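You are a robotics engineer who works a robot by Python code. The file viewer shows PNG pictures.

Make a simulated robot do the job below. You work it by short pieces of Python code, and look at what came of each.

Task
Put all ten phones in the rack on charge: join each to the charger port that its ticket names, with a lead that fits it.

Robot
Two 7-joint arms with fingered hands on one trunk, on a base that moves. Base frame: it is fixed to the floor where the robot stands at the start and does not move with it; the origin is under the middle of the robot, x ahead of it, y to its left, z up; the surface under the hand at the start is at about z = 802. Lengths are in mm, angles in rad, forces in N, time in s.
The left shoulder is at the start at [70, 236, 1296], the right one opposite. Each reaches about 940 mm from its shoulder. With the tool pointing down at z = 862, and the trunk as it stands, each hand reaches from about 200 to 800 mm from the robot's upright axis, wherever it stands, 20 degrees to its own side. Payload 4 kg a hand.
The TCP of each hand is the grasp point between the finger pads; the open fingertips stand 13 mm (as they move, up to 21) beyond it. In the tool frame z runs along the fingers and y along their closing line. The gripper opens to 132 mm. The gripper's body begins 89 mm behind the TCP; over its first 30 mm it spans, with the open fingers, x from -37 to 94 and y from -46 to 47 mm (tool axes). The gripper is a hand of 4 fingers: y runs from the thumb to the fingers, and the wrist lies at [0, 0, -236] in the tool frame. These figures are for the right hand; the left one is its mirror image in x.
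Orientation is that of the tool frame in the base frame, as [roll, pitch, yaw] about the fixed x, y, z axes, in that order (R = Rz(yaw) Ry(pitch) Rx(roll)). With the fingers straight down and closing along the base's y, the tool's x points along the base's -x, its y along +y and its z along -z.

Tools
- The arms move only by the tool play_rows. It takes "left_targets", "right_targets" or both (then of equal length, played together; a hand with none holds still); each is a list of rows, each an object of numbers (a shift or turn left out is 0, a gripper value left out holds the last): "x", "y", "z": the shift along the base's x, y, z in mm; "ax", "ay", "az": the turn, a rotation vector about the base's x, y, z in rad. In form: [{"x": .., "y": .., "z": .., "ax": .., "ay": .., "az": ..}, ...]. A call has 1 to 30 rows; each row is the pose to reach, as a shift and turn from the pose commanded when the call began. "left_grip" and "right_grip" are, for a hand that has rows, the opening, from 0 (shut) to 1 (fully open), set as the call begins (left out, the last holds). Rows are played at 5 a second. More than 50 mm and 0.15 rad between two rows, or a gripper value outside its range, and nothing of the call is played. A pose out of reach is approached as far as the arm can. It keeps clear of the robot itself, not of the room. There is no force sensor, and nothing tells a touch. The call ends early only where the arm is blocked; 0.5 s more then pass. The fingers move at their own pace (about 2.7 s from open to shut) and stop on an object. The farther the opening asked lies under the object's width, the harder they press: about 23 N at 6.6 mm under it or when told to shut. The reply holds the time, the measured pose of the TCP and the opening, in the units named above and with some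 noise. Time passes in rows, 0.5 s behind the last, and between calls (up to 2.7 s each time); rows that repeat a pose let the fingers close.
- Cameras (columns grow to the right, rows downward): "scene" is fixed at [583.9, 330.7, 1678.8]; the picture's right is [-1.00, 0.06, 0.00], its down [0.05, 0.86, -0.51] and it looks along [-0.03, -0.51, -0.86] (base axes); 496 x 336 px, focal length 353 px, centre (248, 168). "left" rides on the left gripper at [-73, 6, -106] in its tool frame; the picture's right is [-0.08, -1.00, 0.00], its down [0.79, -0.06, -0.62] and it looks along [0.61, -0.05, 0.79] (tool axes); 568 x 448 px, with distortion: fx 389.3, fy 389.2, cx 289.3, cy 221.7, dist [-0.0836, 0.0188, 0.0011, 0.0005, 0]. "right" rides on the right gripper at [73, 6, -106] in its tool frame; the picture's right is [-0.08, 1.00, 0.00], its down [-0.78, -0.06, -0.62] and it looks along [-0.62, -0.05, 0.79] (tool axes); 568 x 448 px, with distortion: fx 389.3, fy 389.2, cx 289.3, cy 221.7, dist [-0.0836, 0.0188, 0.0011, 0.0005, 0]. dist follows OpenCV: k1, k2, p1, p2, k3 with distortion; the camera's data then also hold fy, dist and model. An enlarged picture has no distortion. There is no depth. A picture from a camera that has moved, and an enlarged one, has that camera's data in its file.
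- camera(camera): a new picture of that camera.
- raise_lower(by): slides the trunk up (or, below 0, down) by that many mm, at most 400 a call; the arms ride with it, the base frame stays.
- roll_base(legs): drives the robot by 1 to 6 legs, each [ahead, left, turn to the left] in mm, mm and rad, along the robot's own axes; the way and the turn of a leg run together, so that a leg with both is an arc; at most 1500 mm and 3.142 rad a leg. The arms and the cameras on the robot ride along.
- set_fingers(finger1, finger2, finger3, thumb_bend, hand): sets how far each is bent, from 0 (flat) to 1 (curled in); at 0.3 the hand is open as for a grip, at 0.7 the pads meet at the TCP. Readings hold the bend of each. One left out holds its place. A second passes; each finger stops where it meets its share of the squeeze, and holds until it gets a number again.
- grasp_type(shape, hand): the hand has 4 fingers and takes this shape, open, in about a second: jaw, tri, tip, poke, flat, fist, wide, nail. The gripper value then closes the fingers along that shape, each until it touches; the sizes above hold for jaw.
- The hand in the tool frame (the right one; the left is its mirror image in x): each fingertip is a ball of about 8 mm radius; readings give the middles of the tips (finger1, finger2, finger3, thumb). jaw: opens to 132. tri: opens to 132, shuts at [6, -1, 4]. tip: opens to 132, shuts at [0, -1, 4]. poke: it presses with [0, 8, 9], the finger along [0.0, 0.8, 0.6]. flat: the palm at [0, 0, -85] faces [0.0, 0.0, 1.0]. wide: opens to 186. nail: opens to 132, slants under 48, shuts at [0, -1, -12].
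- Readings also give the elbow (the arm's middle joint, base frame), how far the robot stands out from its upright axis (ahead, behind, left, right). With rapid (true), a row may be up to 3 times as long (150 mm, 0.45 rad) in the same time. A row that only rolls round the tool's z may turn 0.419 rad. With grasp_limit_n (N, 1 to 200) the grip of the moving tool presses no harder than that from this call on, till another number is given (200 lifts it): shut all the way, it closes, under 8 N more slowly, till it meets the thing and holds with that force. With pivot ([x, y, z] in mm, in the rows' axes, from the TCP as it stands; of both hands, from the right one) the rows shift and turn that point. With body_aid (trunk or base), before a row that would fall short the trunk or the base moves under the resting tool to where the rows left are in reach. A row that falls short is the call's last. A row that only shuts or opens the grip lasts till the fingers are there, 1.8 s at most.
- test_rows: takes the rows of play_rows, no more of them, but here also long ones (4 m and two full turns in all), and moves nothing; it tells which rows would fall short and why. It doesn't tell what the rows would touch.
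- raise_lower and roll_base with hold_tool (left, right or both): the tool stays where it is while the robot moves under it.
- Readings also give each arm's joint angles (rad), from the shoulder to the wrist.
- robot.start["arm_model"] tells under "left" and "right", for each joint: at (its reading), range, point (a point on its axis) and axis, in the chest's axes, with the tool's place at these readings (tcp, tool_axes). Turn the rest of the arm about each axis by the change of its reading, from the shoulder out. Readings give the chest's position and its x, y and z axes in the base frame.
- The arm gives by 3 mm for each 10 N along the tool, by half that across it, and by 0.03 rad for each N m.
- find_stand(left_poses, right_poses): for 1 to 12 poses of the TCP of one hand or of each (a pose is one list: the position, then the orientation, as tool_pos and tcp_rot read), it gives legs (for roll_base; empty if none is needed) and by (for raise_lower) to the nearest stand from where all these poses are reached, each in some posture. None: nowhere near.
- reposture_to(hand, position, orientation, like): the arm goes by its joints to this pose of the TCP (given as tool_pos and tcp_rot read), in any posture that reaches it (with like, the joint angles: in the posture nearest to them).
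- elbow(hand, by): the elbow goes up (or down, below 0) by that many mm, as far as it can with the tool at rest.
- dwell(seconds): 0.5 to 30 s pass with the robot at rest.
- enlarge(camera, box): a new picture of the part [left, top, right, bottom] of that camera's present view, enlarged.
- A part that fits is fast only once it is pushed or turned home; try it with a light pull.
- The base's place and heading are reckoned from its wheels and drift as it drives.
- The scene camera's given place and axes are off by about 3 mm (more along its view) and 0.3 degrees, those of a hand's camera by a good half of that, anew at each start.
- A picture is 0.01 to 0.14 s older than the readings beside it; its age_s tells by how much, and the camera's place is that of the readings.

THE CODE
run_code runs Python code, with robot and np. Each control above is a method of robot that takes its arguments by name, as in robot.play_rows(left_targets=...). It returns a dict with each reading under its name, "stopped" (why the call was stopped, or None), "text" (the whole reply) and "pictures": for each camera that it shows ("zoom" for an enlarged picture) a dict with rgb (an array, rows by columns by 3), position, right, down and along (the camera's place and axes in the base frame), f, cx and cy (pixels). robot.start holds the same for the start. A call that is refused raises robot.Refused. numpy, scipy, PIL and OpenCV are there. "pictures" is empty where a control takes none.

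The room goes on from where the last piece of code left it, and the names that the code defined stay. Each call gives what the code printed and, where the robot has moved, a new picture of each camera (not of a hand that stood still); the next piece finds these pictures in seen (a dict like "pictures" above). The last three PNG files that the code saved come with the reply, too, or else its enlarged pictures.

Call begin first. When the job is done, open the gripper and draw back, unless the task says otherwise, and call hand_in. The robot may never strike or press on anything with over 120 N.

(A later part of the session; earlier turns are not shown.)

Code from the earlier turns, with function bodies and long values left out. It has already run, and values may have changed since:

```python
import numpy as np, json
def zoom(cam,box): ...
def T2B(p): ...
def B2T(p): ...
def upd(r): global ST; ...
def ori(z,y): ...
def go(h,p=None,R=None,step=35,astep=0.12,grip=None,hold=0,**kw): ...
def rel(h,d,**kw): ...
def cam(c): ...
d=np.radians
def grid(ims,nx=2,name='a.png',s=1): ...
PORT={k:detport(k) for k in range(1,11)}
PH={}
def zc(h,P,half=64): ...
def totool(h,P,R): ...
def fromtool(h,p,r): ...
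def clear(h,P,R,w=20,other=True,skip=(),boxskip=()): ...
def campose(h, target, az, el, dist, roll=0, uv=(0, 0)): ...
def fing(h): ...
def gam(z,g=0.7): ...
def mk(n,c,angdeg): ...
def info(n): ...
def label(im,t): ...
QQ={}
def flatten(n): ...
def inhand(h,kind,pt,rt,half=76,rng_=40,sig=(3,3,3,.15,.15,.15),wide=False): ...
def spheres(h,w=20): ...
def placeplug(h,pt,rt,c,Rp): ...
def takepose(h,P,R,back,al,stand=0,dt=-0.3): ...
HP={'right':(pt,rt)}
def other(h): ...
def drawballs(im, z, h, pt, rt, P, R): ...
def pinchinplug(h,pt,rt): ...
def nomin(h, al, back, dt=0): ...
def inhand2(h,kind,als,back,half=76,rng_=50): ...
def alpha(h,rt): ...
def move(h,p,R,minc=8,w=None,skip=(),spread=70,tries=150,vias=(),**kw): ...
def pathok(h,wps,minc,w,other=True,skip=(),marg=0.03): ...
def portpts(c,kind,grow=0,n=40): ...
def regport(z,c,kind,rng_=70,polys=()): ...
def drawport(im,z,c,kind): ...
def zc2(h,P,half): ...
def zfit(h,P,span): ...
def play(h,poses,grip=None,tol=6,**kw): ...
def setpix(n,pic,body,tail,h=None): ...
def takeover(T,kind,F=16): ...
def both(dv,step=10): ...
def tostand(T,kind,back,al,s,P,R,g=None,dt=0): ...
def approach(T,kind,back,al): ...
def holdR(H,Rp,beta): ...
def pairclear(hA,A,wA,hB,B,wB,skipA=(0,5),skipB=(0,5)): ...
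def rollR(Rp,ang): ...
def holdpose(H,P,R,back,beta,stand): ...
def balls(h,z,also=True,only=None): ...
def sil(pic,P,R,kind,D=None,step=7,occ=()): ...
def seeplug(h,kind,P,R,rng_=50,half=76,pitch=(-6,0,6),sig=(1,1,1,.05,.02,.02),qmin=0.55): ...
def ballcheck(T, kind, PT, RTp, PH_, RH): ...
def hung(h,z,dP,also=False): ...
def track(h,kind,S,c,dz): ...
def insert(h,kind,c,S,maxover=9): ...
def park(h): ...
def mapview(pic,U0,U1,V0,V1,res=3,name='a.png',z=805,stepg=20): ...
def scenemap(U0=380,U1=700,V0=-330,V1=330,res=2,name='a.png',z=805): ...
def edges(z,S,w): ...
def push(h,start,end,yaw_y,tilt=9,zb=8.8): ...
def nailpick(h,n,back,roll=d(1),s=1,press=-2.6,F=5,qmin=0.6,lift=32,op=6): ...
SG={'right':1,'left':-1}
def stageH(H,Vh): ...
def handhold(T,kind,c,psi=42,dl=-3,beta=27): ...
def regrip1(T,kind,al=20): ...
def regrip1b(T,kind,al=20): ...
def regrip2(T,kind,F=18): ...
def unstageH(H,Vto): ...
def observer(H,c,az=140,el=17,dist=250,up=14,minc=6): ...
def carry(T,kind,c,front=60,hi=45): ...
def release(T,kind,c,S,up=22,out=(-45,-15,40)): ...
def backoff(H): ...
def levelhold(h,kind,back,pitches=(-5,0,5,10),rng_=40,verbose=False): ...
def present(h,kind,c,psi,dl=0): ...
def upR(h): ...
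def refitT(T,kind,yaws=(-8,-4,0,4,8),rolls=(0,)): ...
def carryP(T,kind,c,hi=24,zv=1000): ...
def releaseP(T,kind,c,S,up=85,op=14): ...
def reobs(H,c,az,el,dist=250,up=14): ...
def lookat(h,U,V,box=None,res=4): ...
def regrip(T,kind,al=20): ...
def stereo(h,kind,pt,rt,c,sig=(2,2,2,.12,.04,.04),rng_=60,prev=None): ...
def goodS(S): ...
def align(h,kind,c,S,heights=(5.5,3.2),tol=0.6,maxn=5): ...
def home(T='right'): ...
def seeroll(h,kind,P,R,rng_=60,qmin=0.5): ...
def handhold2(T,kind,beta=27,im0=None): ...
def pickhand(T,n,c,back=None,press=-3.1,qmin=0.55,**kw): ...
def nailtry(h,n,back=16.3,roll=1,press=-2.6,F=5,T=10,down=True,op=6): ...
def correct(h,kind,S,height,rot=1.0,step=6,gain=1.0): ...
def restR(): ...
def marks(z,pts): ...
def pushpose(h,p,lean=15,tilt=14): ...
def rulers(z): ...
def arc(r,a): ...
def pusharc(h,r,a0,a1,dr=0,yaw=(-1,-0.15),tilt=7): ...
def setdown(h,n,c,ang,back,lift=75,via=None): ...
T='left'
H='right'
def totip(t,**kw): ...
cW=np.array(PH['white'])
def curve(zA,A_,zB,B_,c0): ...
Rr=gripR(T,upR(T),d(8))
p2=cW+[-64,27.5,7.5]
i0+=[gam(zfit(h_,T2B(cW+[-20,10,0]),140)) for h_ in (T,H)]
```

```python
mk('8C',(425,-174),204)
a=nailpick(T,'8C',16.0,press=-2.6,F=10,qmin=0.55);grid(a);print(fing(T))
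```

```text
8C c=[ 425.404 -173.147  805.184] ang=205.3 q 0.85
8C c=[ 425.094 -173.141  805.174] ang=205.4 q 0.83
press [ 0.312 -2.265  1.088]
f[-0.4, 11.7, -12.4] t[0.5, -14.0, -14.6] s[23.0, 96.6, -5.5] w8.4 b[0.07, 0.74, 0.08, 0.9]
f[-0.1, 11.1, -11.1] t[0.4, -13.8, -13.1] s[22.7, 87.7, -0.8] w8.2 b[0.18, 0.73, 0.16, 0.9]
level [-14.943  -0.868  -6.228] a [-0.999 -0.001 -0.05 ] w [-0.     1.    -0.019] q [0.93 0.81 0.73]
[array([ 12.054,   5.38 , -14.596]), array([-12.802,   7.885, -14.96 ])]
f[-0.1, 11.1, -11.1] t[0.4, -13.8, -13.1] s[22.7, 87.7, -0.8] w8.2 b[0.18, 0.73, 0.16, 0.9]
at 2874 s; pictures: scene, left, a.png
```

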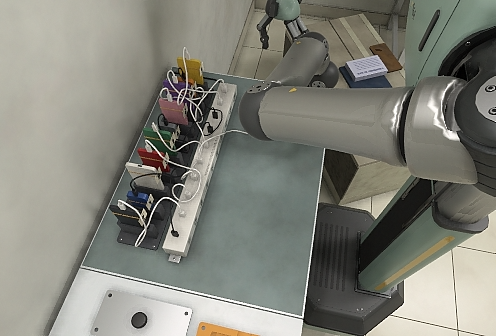

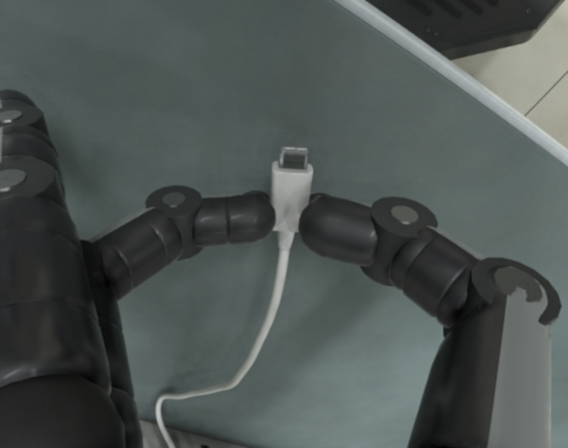

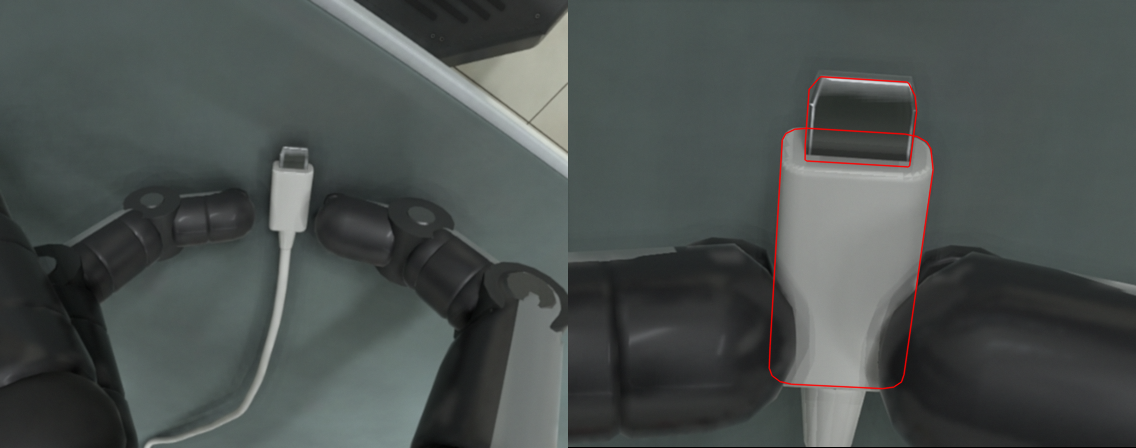

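```python
rel(T,[15,60,40],step=12);rel(T,[20,90,30],step=14)
im0=present(T,'C',[510,75,945],SG[T]*42,-3);print(fing(T));i1=cam(T)
stageH(H,75)
if QQ['hand']<0.45:grid([im0]);raise RuntimeError('poor hold')
grid(handhold2(T,'C',27,im0)+[im0,i1])
```

```text
level [-14.394  -0.875  -4.741] a [-0.999 -0.001  0.053] w [-0.001  1.     0.007] q [0.64 0.75 0.81]
f[-0.1, 11.1, -11.1] t[0.4, -13.8, -13.1] s[22.7, 87.7, -0.8] w8.2 b[0.17, 0.73, 0.16, 0.9]
seeroll right shift [-0.2    2.37   0.346] turn [-4.2 -0.2  1.5] q [0.74 0.59 0.73 0.47 0.42]
see right shift(w,t,a) [-0.552  0.388  0.234] turn [ 1.  -0.3 -0.8] depth 0.4 q 0.79 pinch [-0.211 -0.384 -5.415]
f[-0.1, 11.1, -11.1] t[0.4, -13.8, -13.1] s[22.7, 87.7, -0.8] w8.2 b[0.16, 0.73, 0.16, 0.9]
at 2889 s; pictures: scene, right, left, a.png
```

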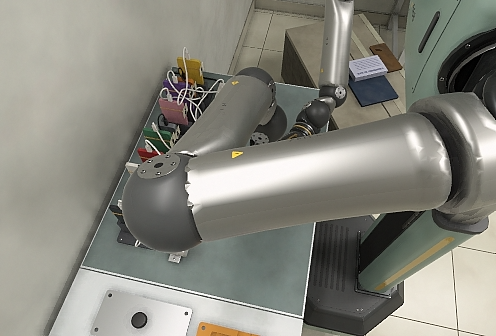

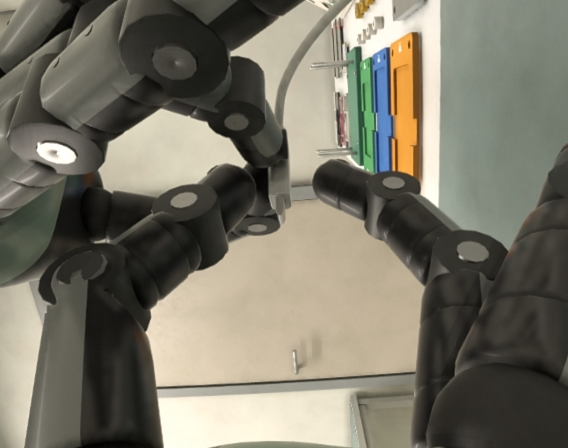

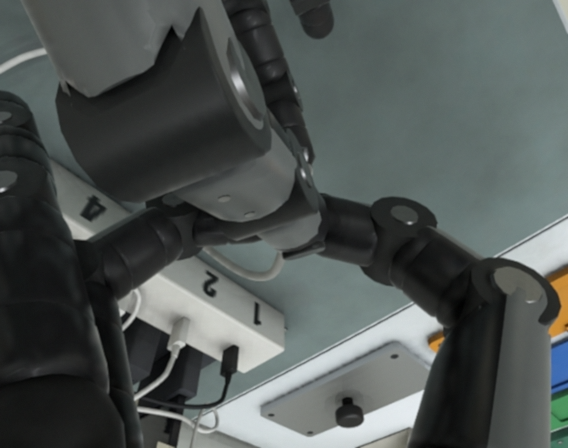

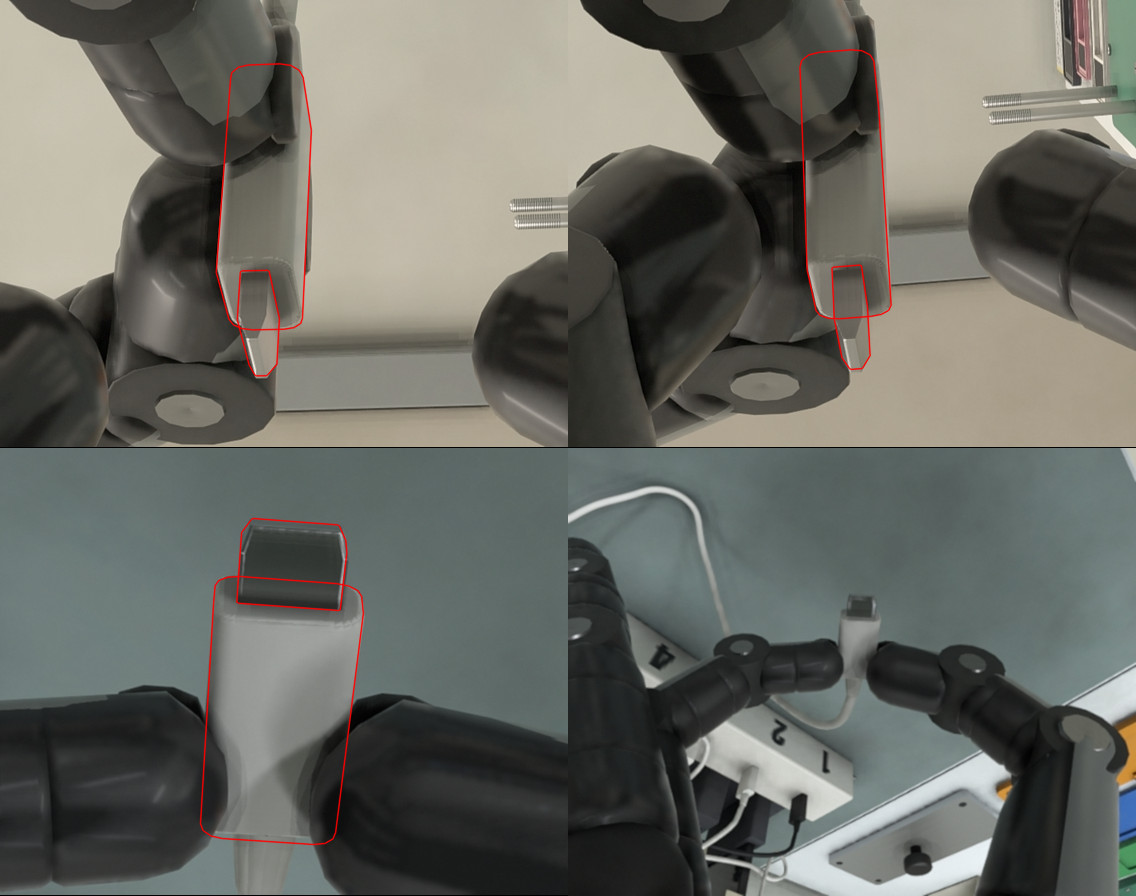

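```python
grid(regrip(T,'C',20))
```

```text
H f[0.0, 8.1, 4.6] t[-0.1, -10.3, 4.5] s[-23.8, 82.2, 2.8] w1.4 b[0.15, 0.7, 0.23, 0.69]
Traceback (most recent call last):
  File "code297", line 1, in <module>
    grid(regrip(T,'C',20))
         ~~~~~~^^^^^^^^^^
  File "code152", line 2, in regrip
    a=regrip1(T,kind,al)
RuntimeError: H width
at 2891 s; pictures: scene, right, a.png
```

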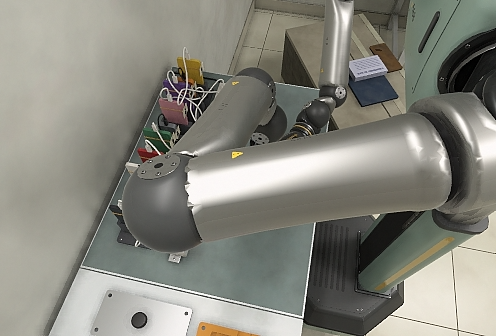

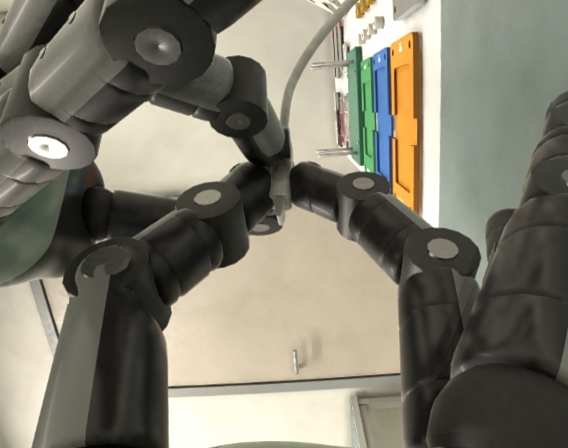

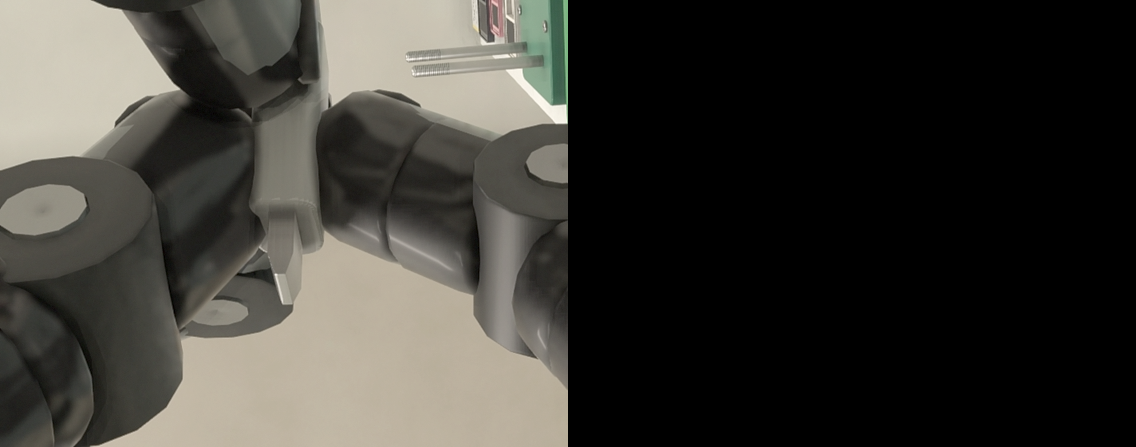

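```python
for i in range(3):upd(robot.dwell(seconds=0.5));print(fing(H),'|',fing(T))
P,R=fromtool(H,*HP[H]);P1,R1,im=seeplug(H,'C',P,R,rng_=24,pitch=(-4,0,4),qmin=0);grid([im,gam(zc(H,P,70))])
```

```text
f[0.0, 8.1, 4.6] t[-0.1, -10.3, 4.5] s[-22.9, 80.4, 3.0] w1.4 b[0.15, 0.7, 0.24, 0.69] | f[-0.1, 11.1, -11.1] t[0.2, -13.4, -12.0] s[23.1, 85.2, 0.2] w7.0 b[0.13, 0.73, 0.19, 0.57]
f[0.0, 8.1, 4.6] t[-0.1, -10.3, 4.5] s[-22.9, 80.4, 3.0] w1.4 b[0.15, 0.7, 0.24, 0.69] | f[-0.1, 11.1, -11.1] t[0.2, -13.4, -12.0] s[23.1, 85.2, 0.2] w7.0 b[0.13, 0.73, 0.19, 0.57]
f[0.0, 8.1, 4.6] t[-0.1, -10.3, 4.5] s[-22.9, 80.4, 3.0] w1.4 b[0.15, 0.7, 0.24, 0.69] | f[-0.1, 11.1, -11.1] t[0.2, -13.4, -12.0] s[23.1, 85.2, 0.2] w6.8 b[0.15, 0.73, 0.19, 0.89]
see right shift(w,t,a) [-0.263  0.02   0.338] turn [-3.1 -0.4  0.3] depth 0.1 q 0.73 pinch [ 0.549  0.399 -5.356]
at 2893 s; pictures: scene, a.png
```

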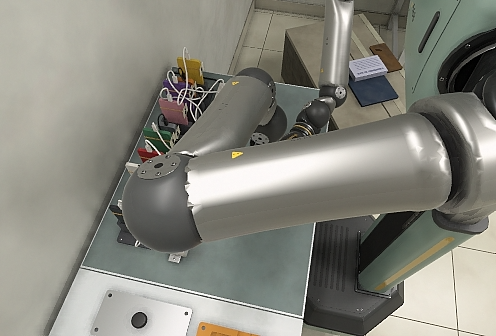

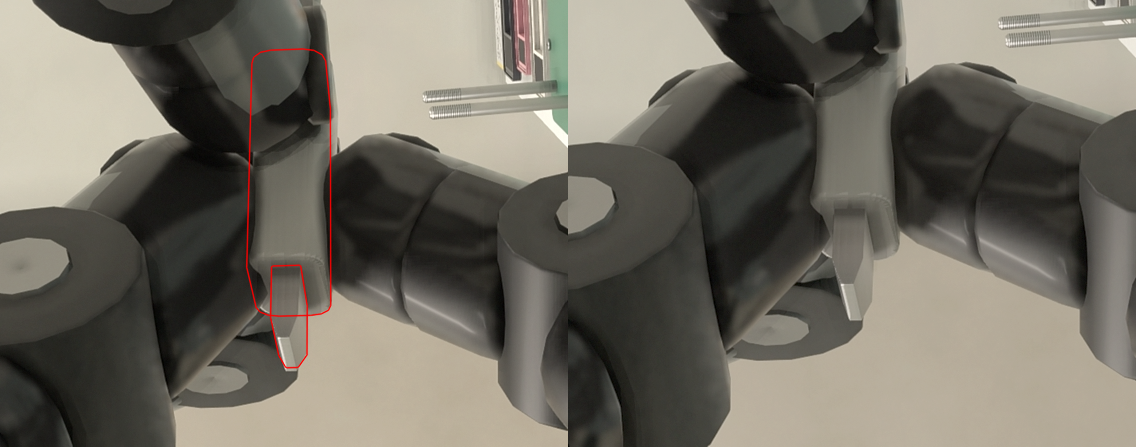

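```python
regrip1.__code__=regrip1.__code__.replace(co_consts=tuple(6.0 if (type(k) is float and k==5.2) else k for k in regrip1.__code__.co_consts))
HP[H]=totool(H,P1,R1)
grid(regrip(T,'C',20))
```

```text
H f[0.0, 8.1, 4.6] t[-0.1, -10.3, 4.5] s[-22.9, 80.4, 3.0] w1.4 b[0.15, 0.7, 0.24, 0.69]
H sees 0.71 [-0.229 -1.477  0.266] [ 5.1 -0.2 -0.3]
T sees 0.83 [-0.362 -0.07  -0.346] [-0.   0.1 -0.1]
see left shift(w,t,a) [0.292 0.064 0.512] turn [-0.1 -0.  -0. ] depth 0.3 q 0.75 pinch [ -0.351  -0.383 -15.973]
ballcheck (score,along ray,t) [[1.07, 0.4, -0.54], [0.27, 3.6, -2.76]]
  off [0.322 0.371 0.277]
T f[-0.2, 9.9, 5.2] t[-0.4, -12.3, 2.9] s[22.9, 78.9, 3.1] w9.5 b[0.19, 0.69, 0.25, 0.67]
see right shift(w,t,a) [ 0.138  0.343 -0.109] turn [-1.1 -0.1 -0.5] depth -0.1 q 0.73 pinch [14.49   2.284 20.978]
see left shift(w,t,a) [-0.619 -0.399 -0.183] turn [ 0.1 -0.9  0.1] depth 0.2 q 0.77 pinch [ -0.644   0.341 -15.625]
alpha 21.026062096076057
refit [0.82 0.74 0.75] [ 0.  -1.5 -1.1] pinch [ -0.89    0.334 -15.602] alpha 21.0
at 2914 s; pictures: scene, right, left, a.png
```

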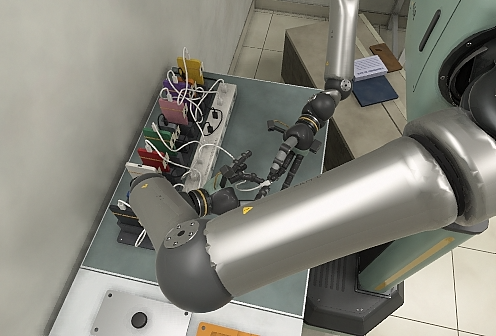

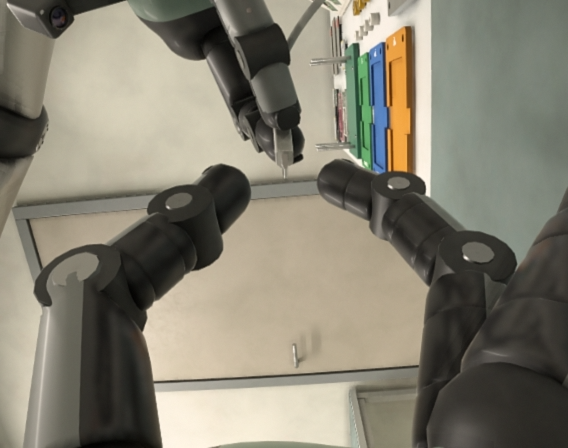

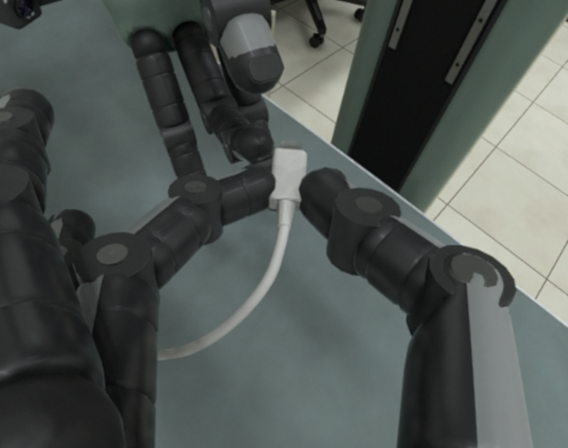

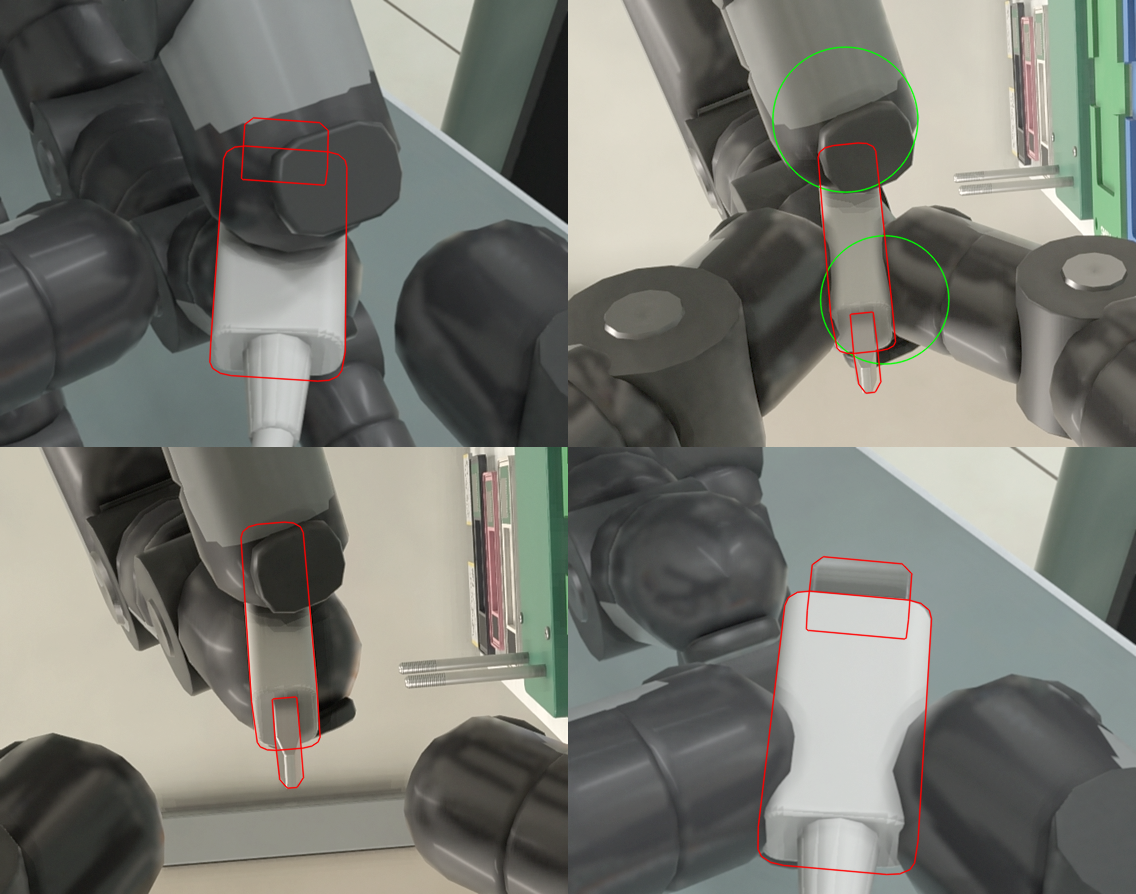

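```python
c=np.array(PH['white']);unstageH(H,c[1]);carryP(T,'C',c,zv=1020);observer(H,c,az=149,el=20);S=stereo(T,'C',*HP[T],c,rng_=50);grid(S['ims'])
```

```text
clear (np.float64(38.9), 'white', 1)
tip-port [1.442 0.857 8.445] turn(U,V,Z) [-0.7  1.3 -0.9] q 0.69 [0.81 0.66 0.64 1.  ] [0.05, 0.05]
at 2936 s; pictures: scene, right, left, a.png
```

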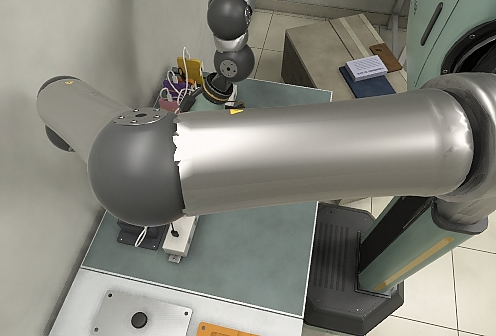

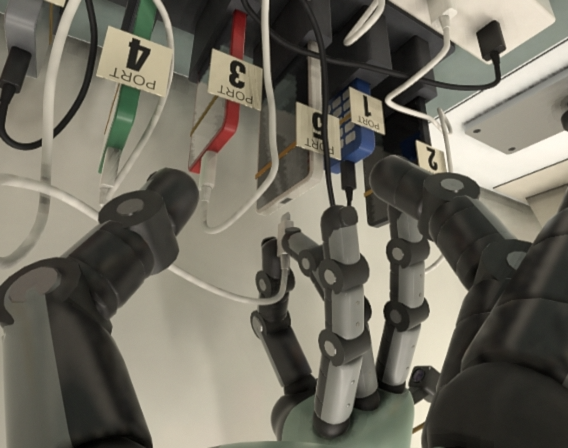

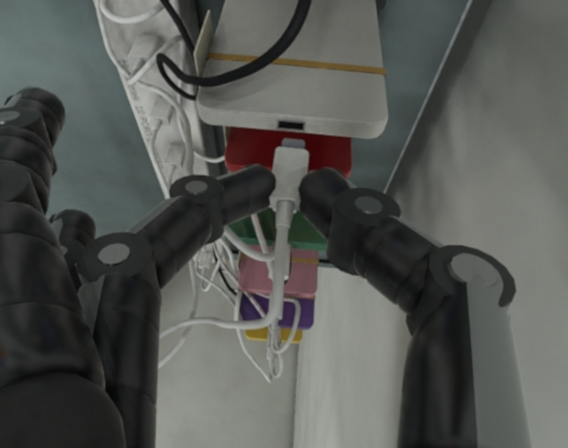

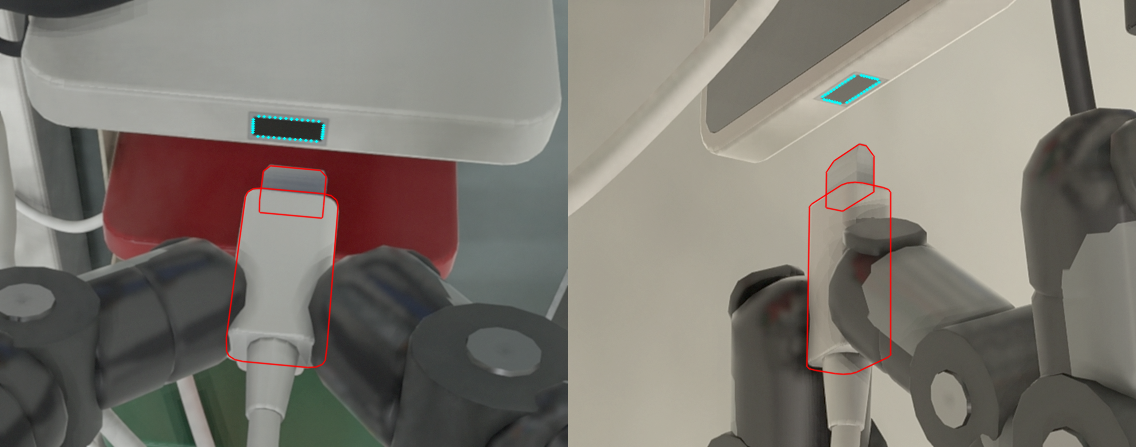

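```python
S=align(T,'C',c,S);grid(S['ims'],name='b.png');ims=insert(T,'C',c,S,maxover=8);grid(ims[-3:]+[gam(zfit(T,T2B(c+[0,0,10]),50))])
```

```text
tip-port [-0.593 -1.071  6.153] turn(U,V,Z) [ 0.3  0.7 -1. ] q 0.74 [0.89 0.79 0.73 1.  ] [0.05, 0.05]
tip-port [-0.652 -0.508  3.439] turn(U,V,Z) [-0.   0.4 -0.9] q 0.79 [0.81 0.79 0.71 1.  ] [0.03, 0.03]
tip-port [-0.288  0.087  3.332] turn(U,V,Z) [-0.   0.3 -1.4] q 0.72 [0.82 0.87 0.72 1.  ] [0.01, 0.01]
gap [-0.055  0.208  5.934] tilt [ 0.1 -0.7] q 0.65 give [ 1.04  -1.346  1.824] 8.6
gap [ 0.007 -0.     4.925] tilt [ 0.1 -0.1] q 0.73 give [ 0.292 -0.515  1.824] 8.7
gap [ 0.051 -0.217  3.991] tilt [-0.   0.6] q 0.78 give [ 1.339 -1.679  3.124] 9.3
gap [ 0.029 -0.094  3.152] tilt [-0.2  0.6] q 0.64 give [ 0.63  -2.496  4.824] 9.8
gap [ 0.052 -0.211  0.371] tilt [-0.1  1.6] q 0.39 give [ 0.425 -0.997  4.224] 9.8
gap [ 0.004 -0.009  0.416] tilt [ 0.  -0.1] q 0.58 give [ 1.389 -1.083  6.124] 10.1
cmd gap -7.3 lat [0.    0.352]
at 2944 s; pictures: scene, left, b.png, a.png
```

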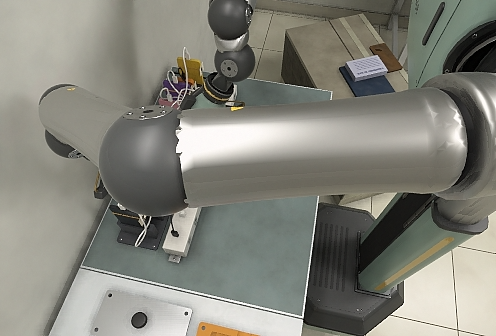

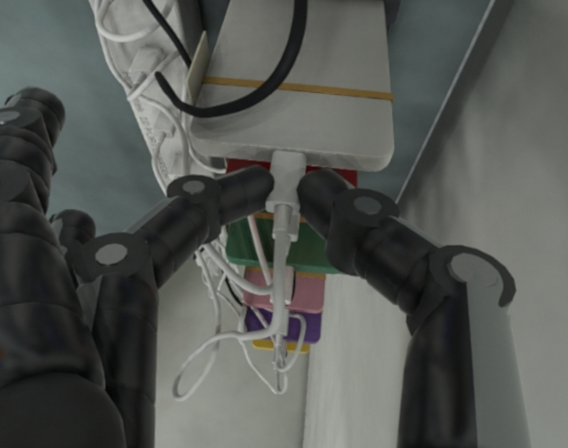

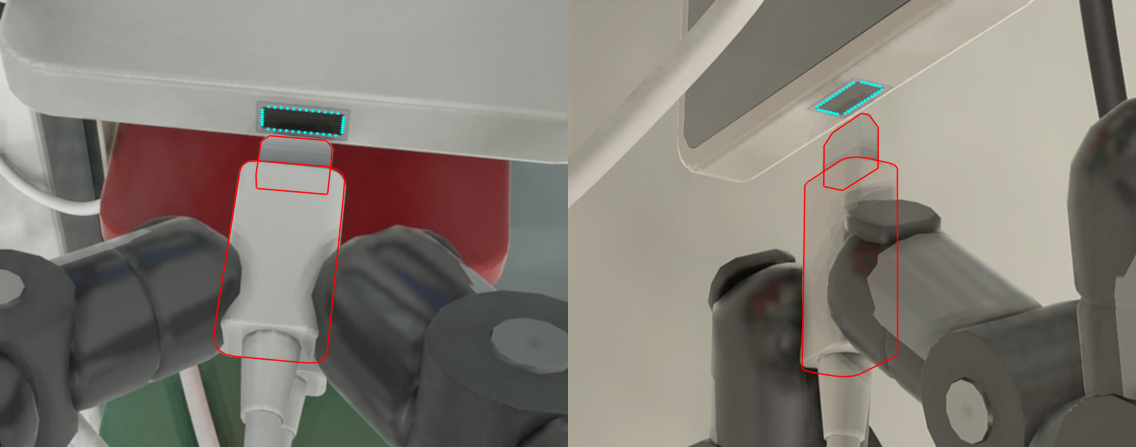

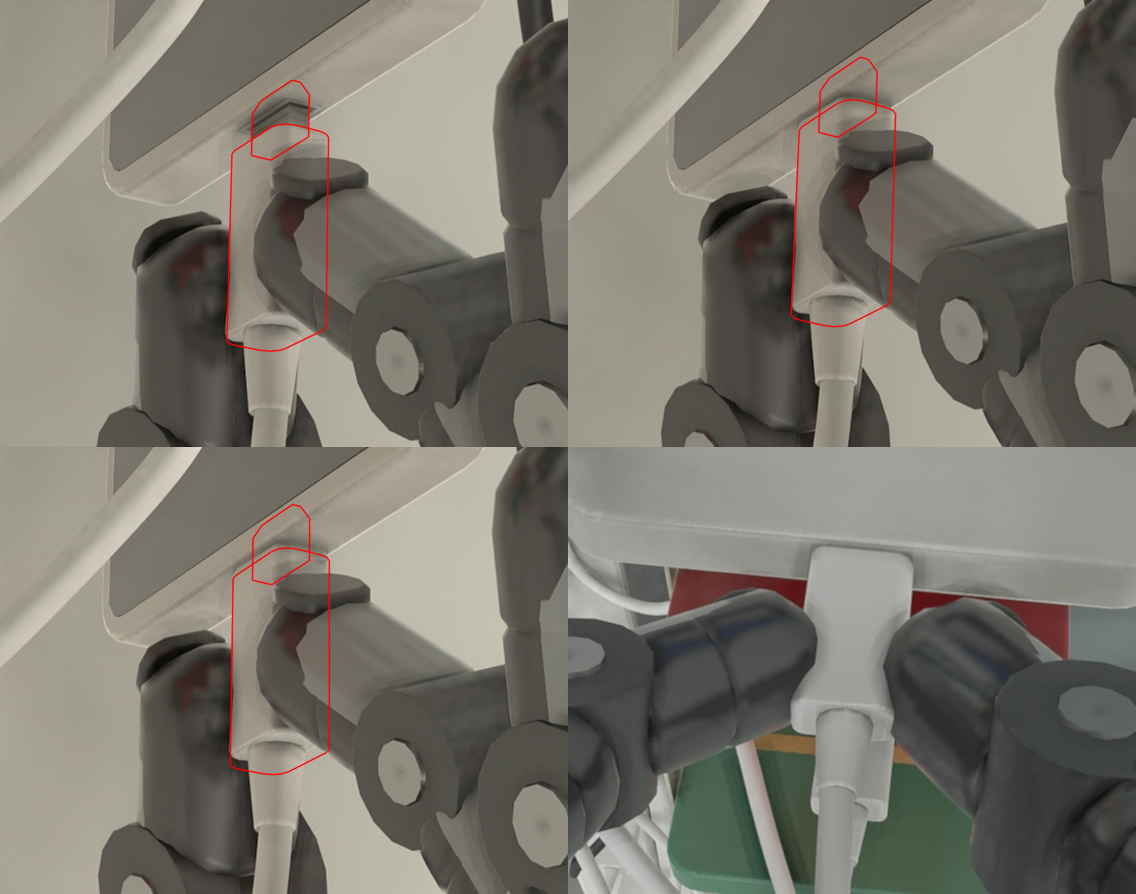

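```python
grid(releaseP(T,'C',c,S))
```

```text
at 2950 s; pictures: scene, left, a.png
```

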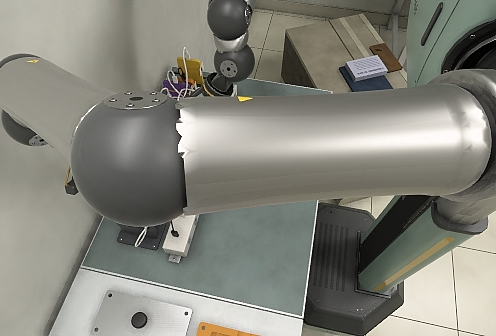

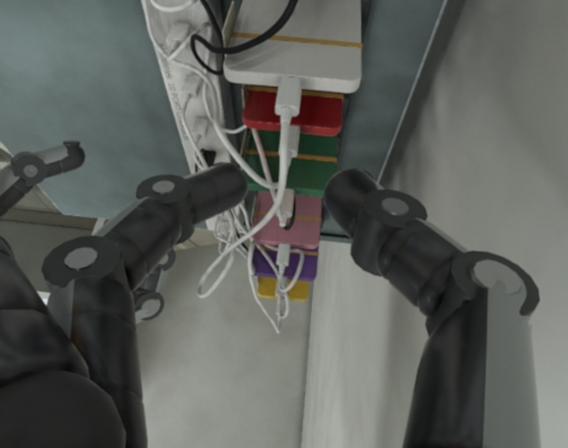

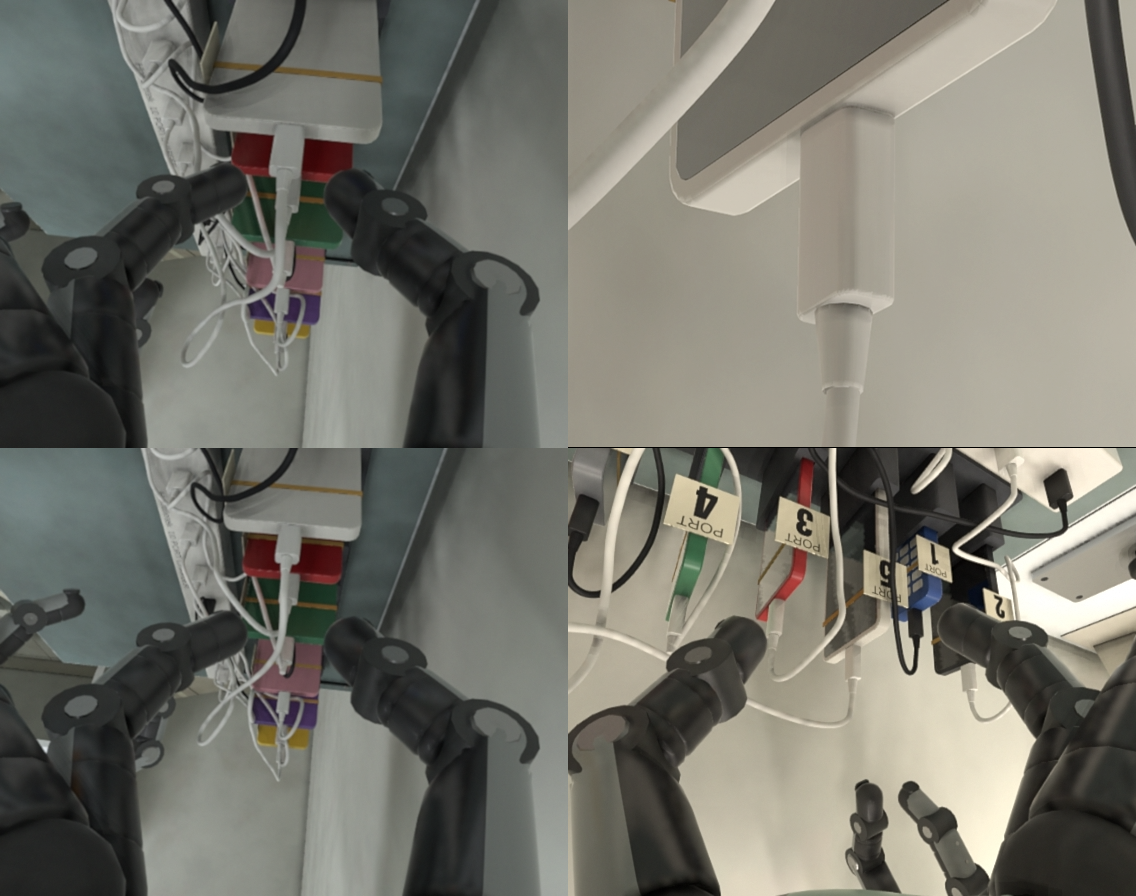

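```python
rel(H,[-60,-20,30],step=15)
rel('left',[0,0,35]);rel('left',[-170,30,0]);park('left');restR()
ims=[zoom('scene',b) for b in ([150,40,260,140],[105,110,235,205],[95,170,225,270])]
grid(ims)
```

```text
at 2960 s; pictures: scene, right, left, a.png
```

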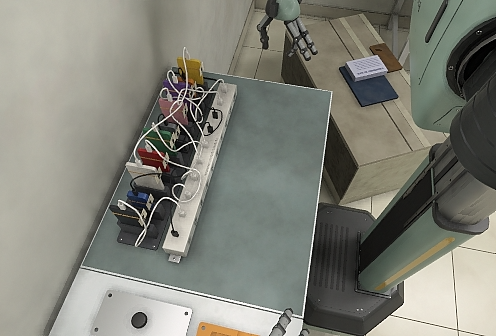

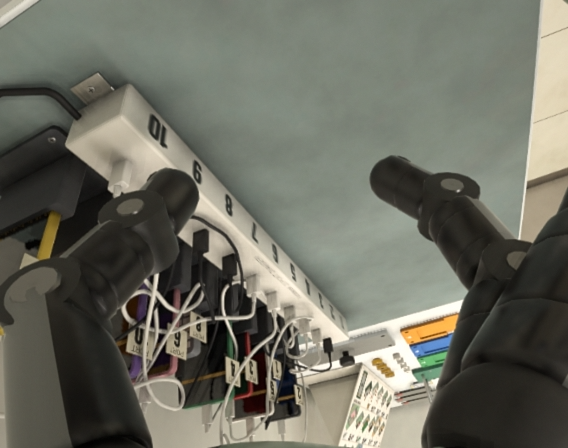

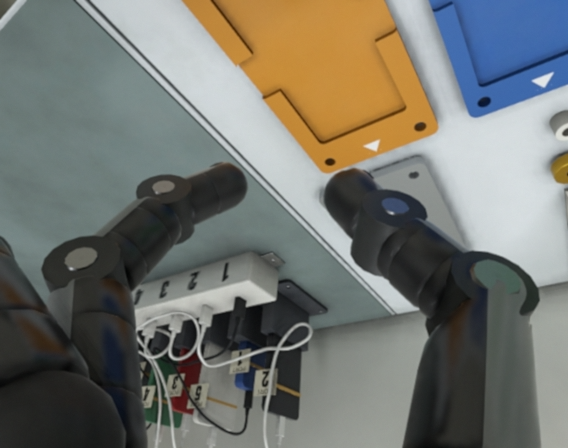

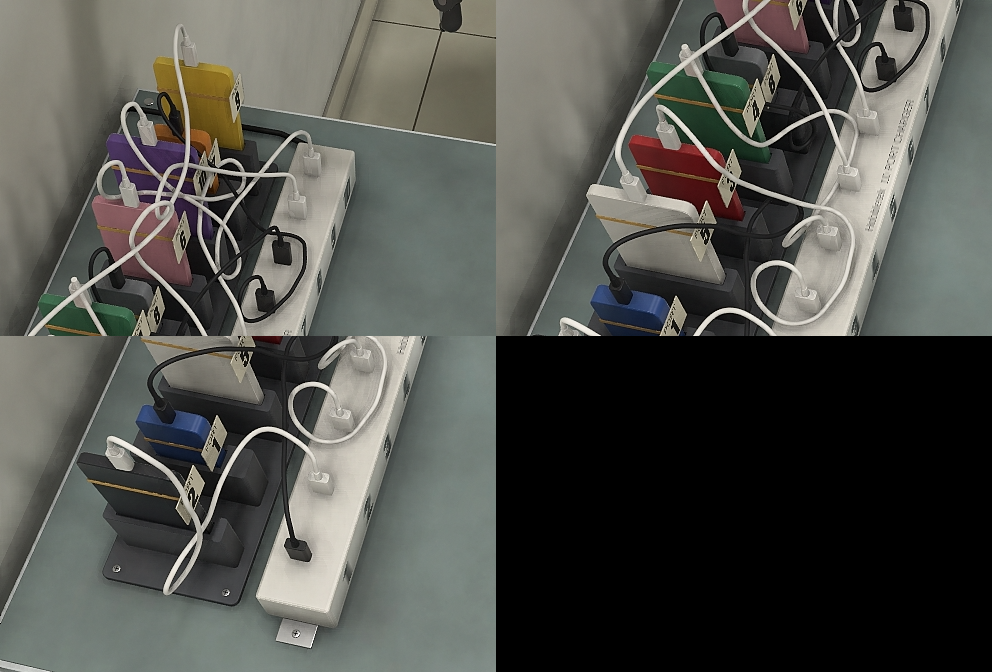

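```python
print({k:np.round(v,1) for k,v in PH.items()})
go(H,grip=1.0)
insp={}
def station(Vc,zc_,el,az=160,dist=290,U=760):
    P_,R_=campose(H,np.array([U,Vc,zc_]),d(-az),d(el),dist,0);move(H,B2T(P_),R_,hold=2,minc=25,w=132);return cam(H)
ov=[]
for Vc,ks in ((-217,(10,9,8)),(-55,(7,6,5)),(80,(4,3)),(180,(2,1))):
    ov.append(station(Vc,858,10,az=163,dist=270,U=710))
    for k in ks:insp[k]=label(gam(zfit(H,T2B(np.array(PORT[k])+[0,0,10]),42),0.8),'port %d'%k)
grid([insp[k] for k in (10,9,8,7,6)],name='b.png');grid([insp[k] for k in (5,4,3,2,1)],name='c.png');grid(ov)
```

```text
{'black': array([812.5, 215.5, 959.5]), 'blue': array([812.3, 161.6, 925. ]), 'white': array([812.2, 106.8, 967.5]), 'red': array([812.6,  52.2, 947.8]), 'green': array([812.3,  -1.8, 962.8]), 'grey': array([811.8, -55.4, 917. ]), 'pink': array([ 811.4, -108.7,  954.5]), 'purple': array([ 811.3, -163. ,  968.5]), 'orange': array([ 811.3, -217.4,  926.8]), 'yellow': array([ 811.2, -271.6,  956.8])}
at 2969 s; pictures: scene, right, b.png, c.png, a.png
```

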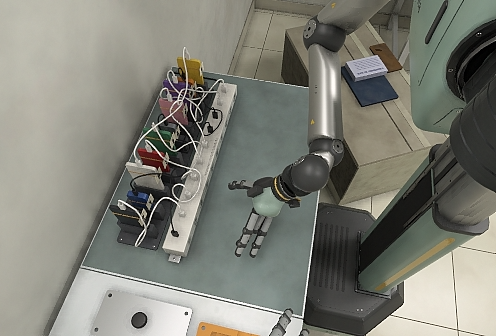

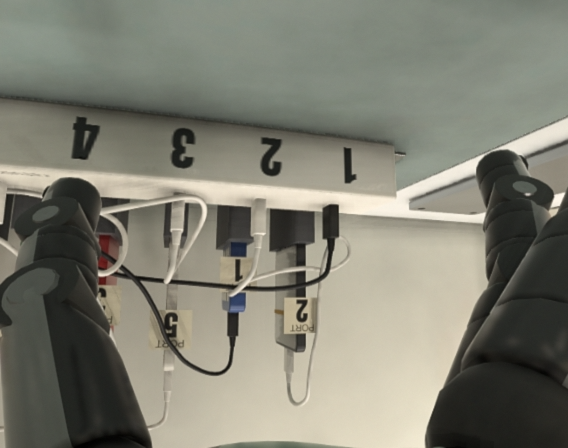

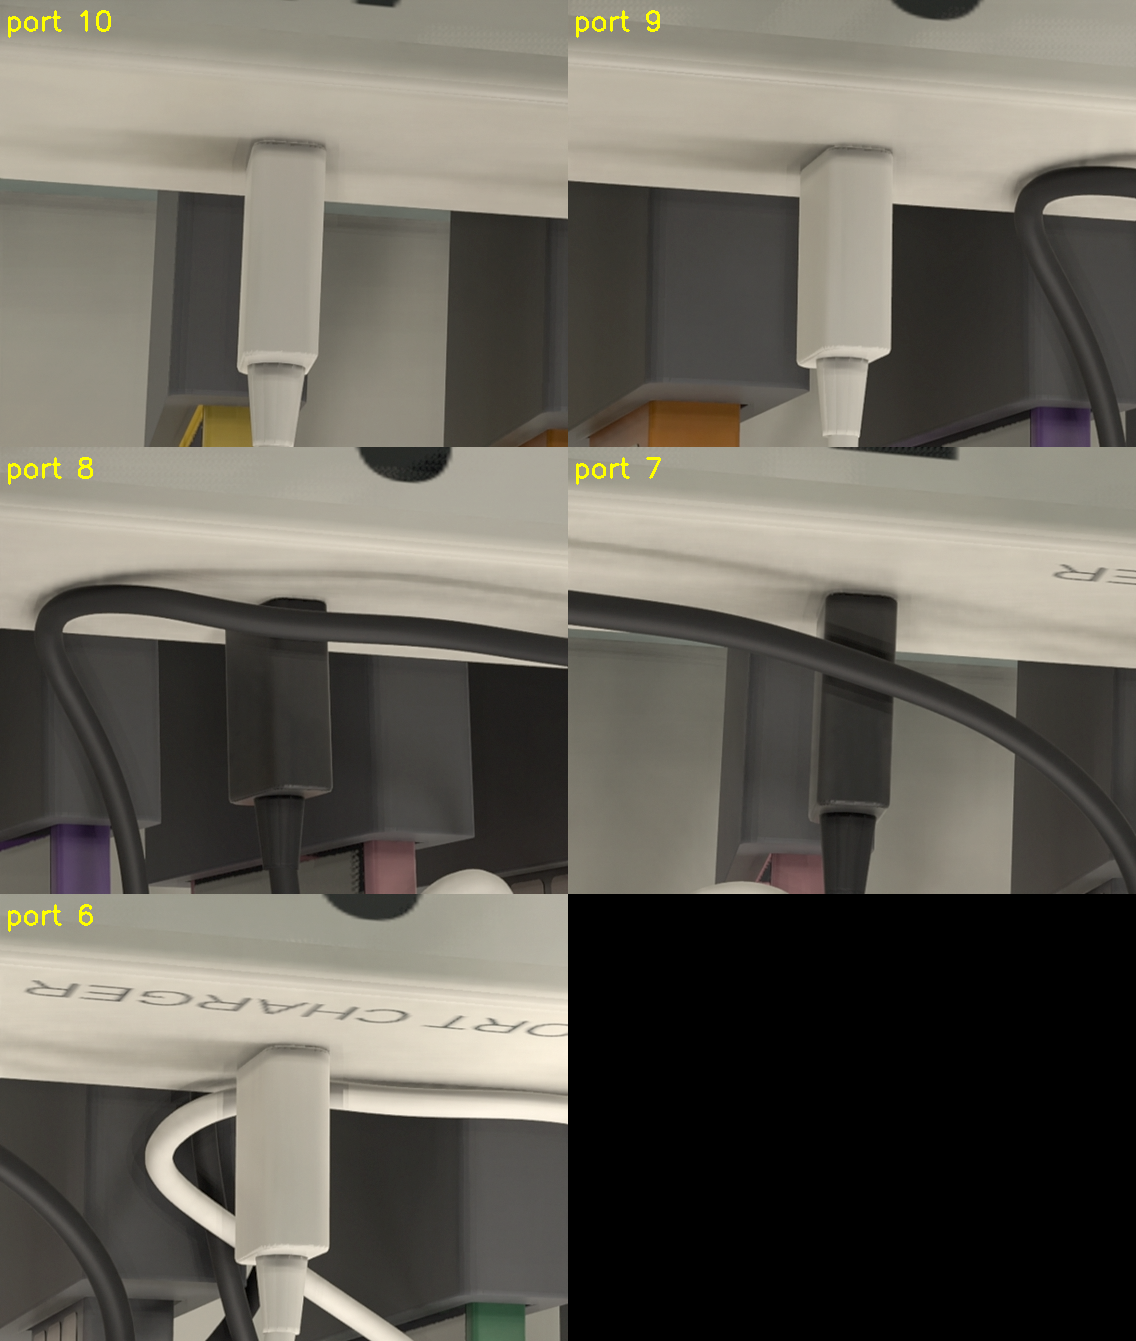

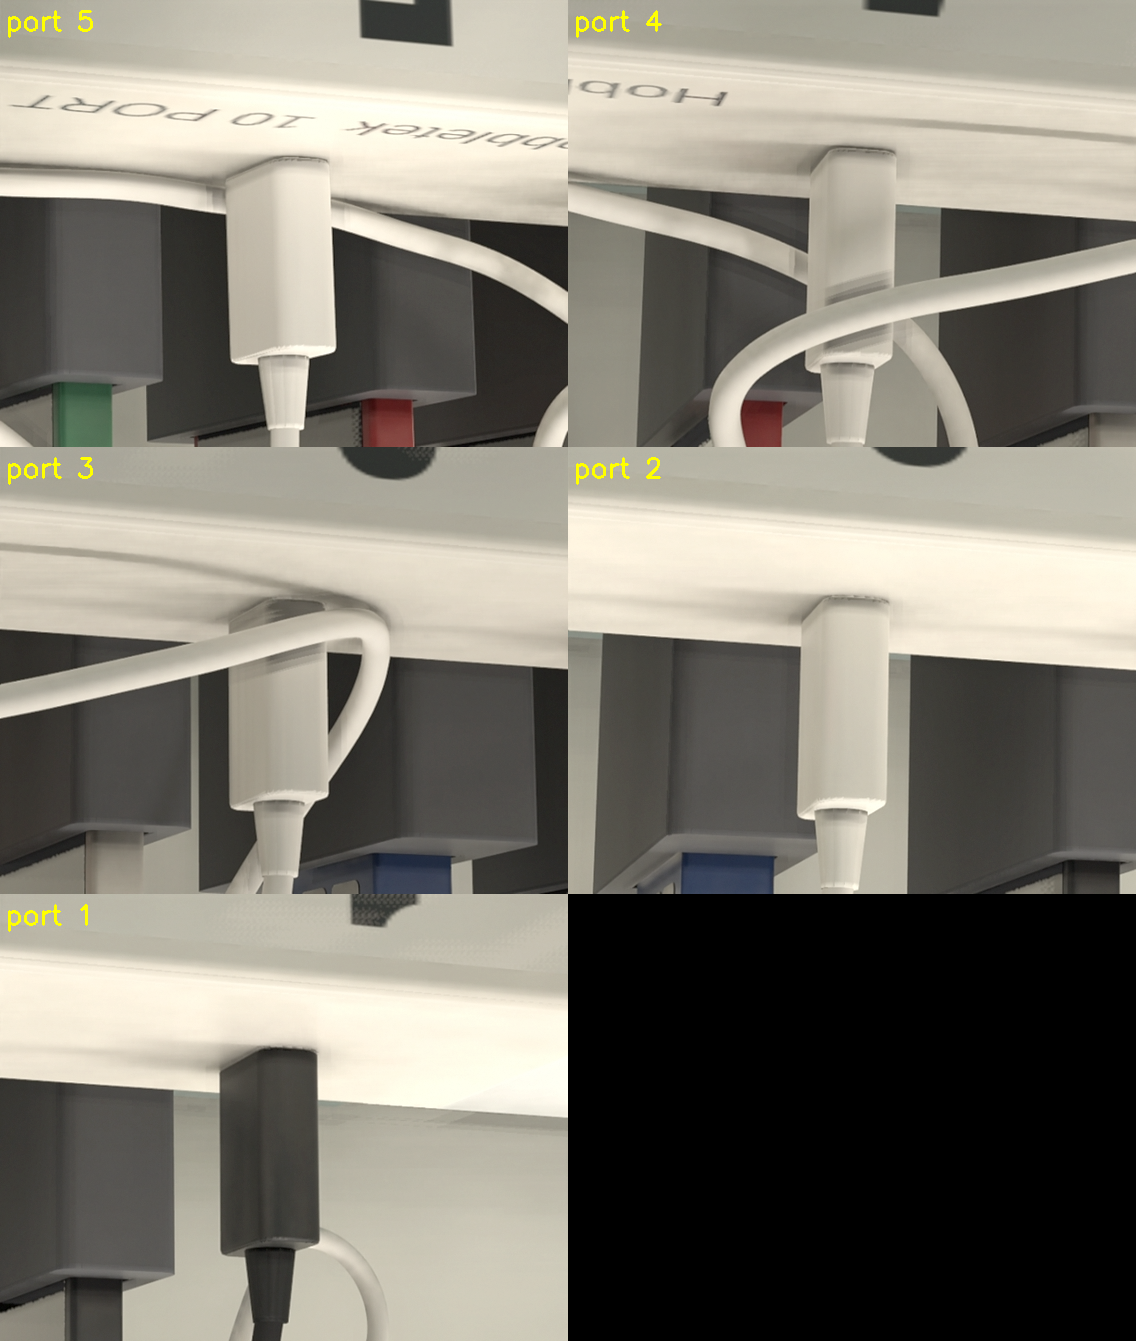

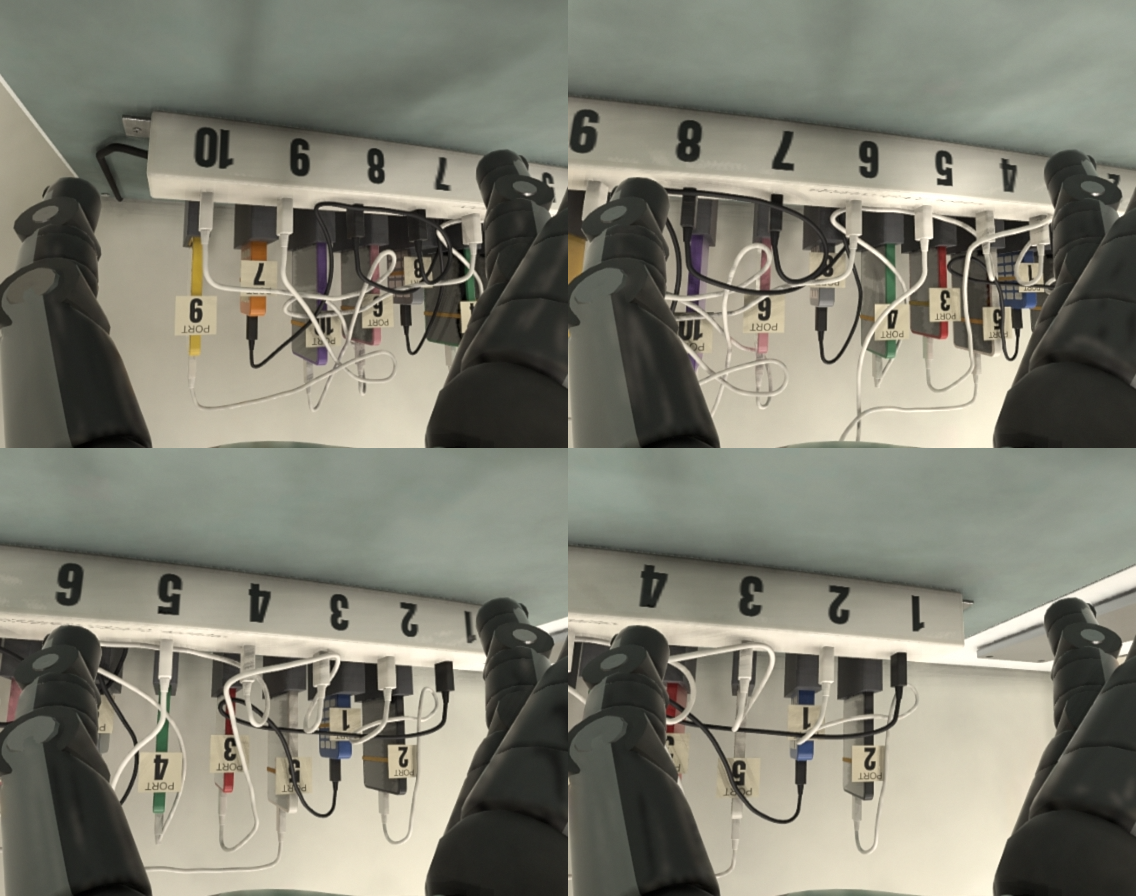

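```python
ov=[]
for Vc,ks in ((188,('black','blue')),(80,('white','red')),(-28,('green','grey')),(-135,('pink','purple')),(-244,('orange','yellow'))):
    ov.append(station(Vc,960,10,az=170,dist=345,U=812))
    for k in ks:insp[k]=label(gam(zfit(H,T2B(np.array(PH[k])+[0,0,12]),54),0.8),k)
grid([insp[k] for k in ('black','blue','white','red','green','grey')],name='b.png');grid([insp[k] for k in ('pink','purple','orange','yellow')],name='c.png')
grid([np.ascontiguousarray(o['rgb'][::-1,::-1]) for o in ov])
```

```text
at 2977 s; pictures: scene, right, b.png, c.png, a.png
```

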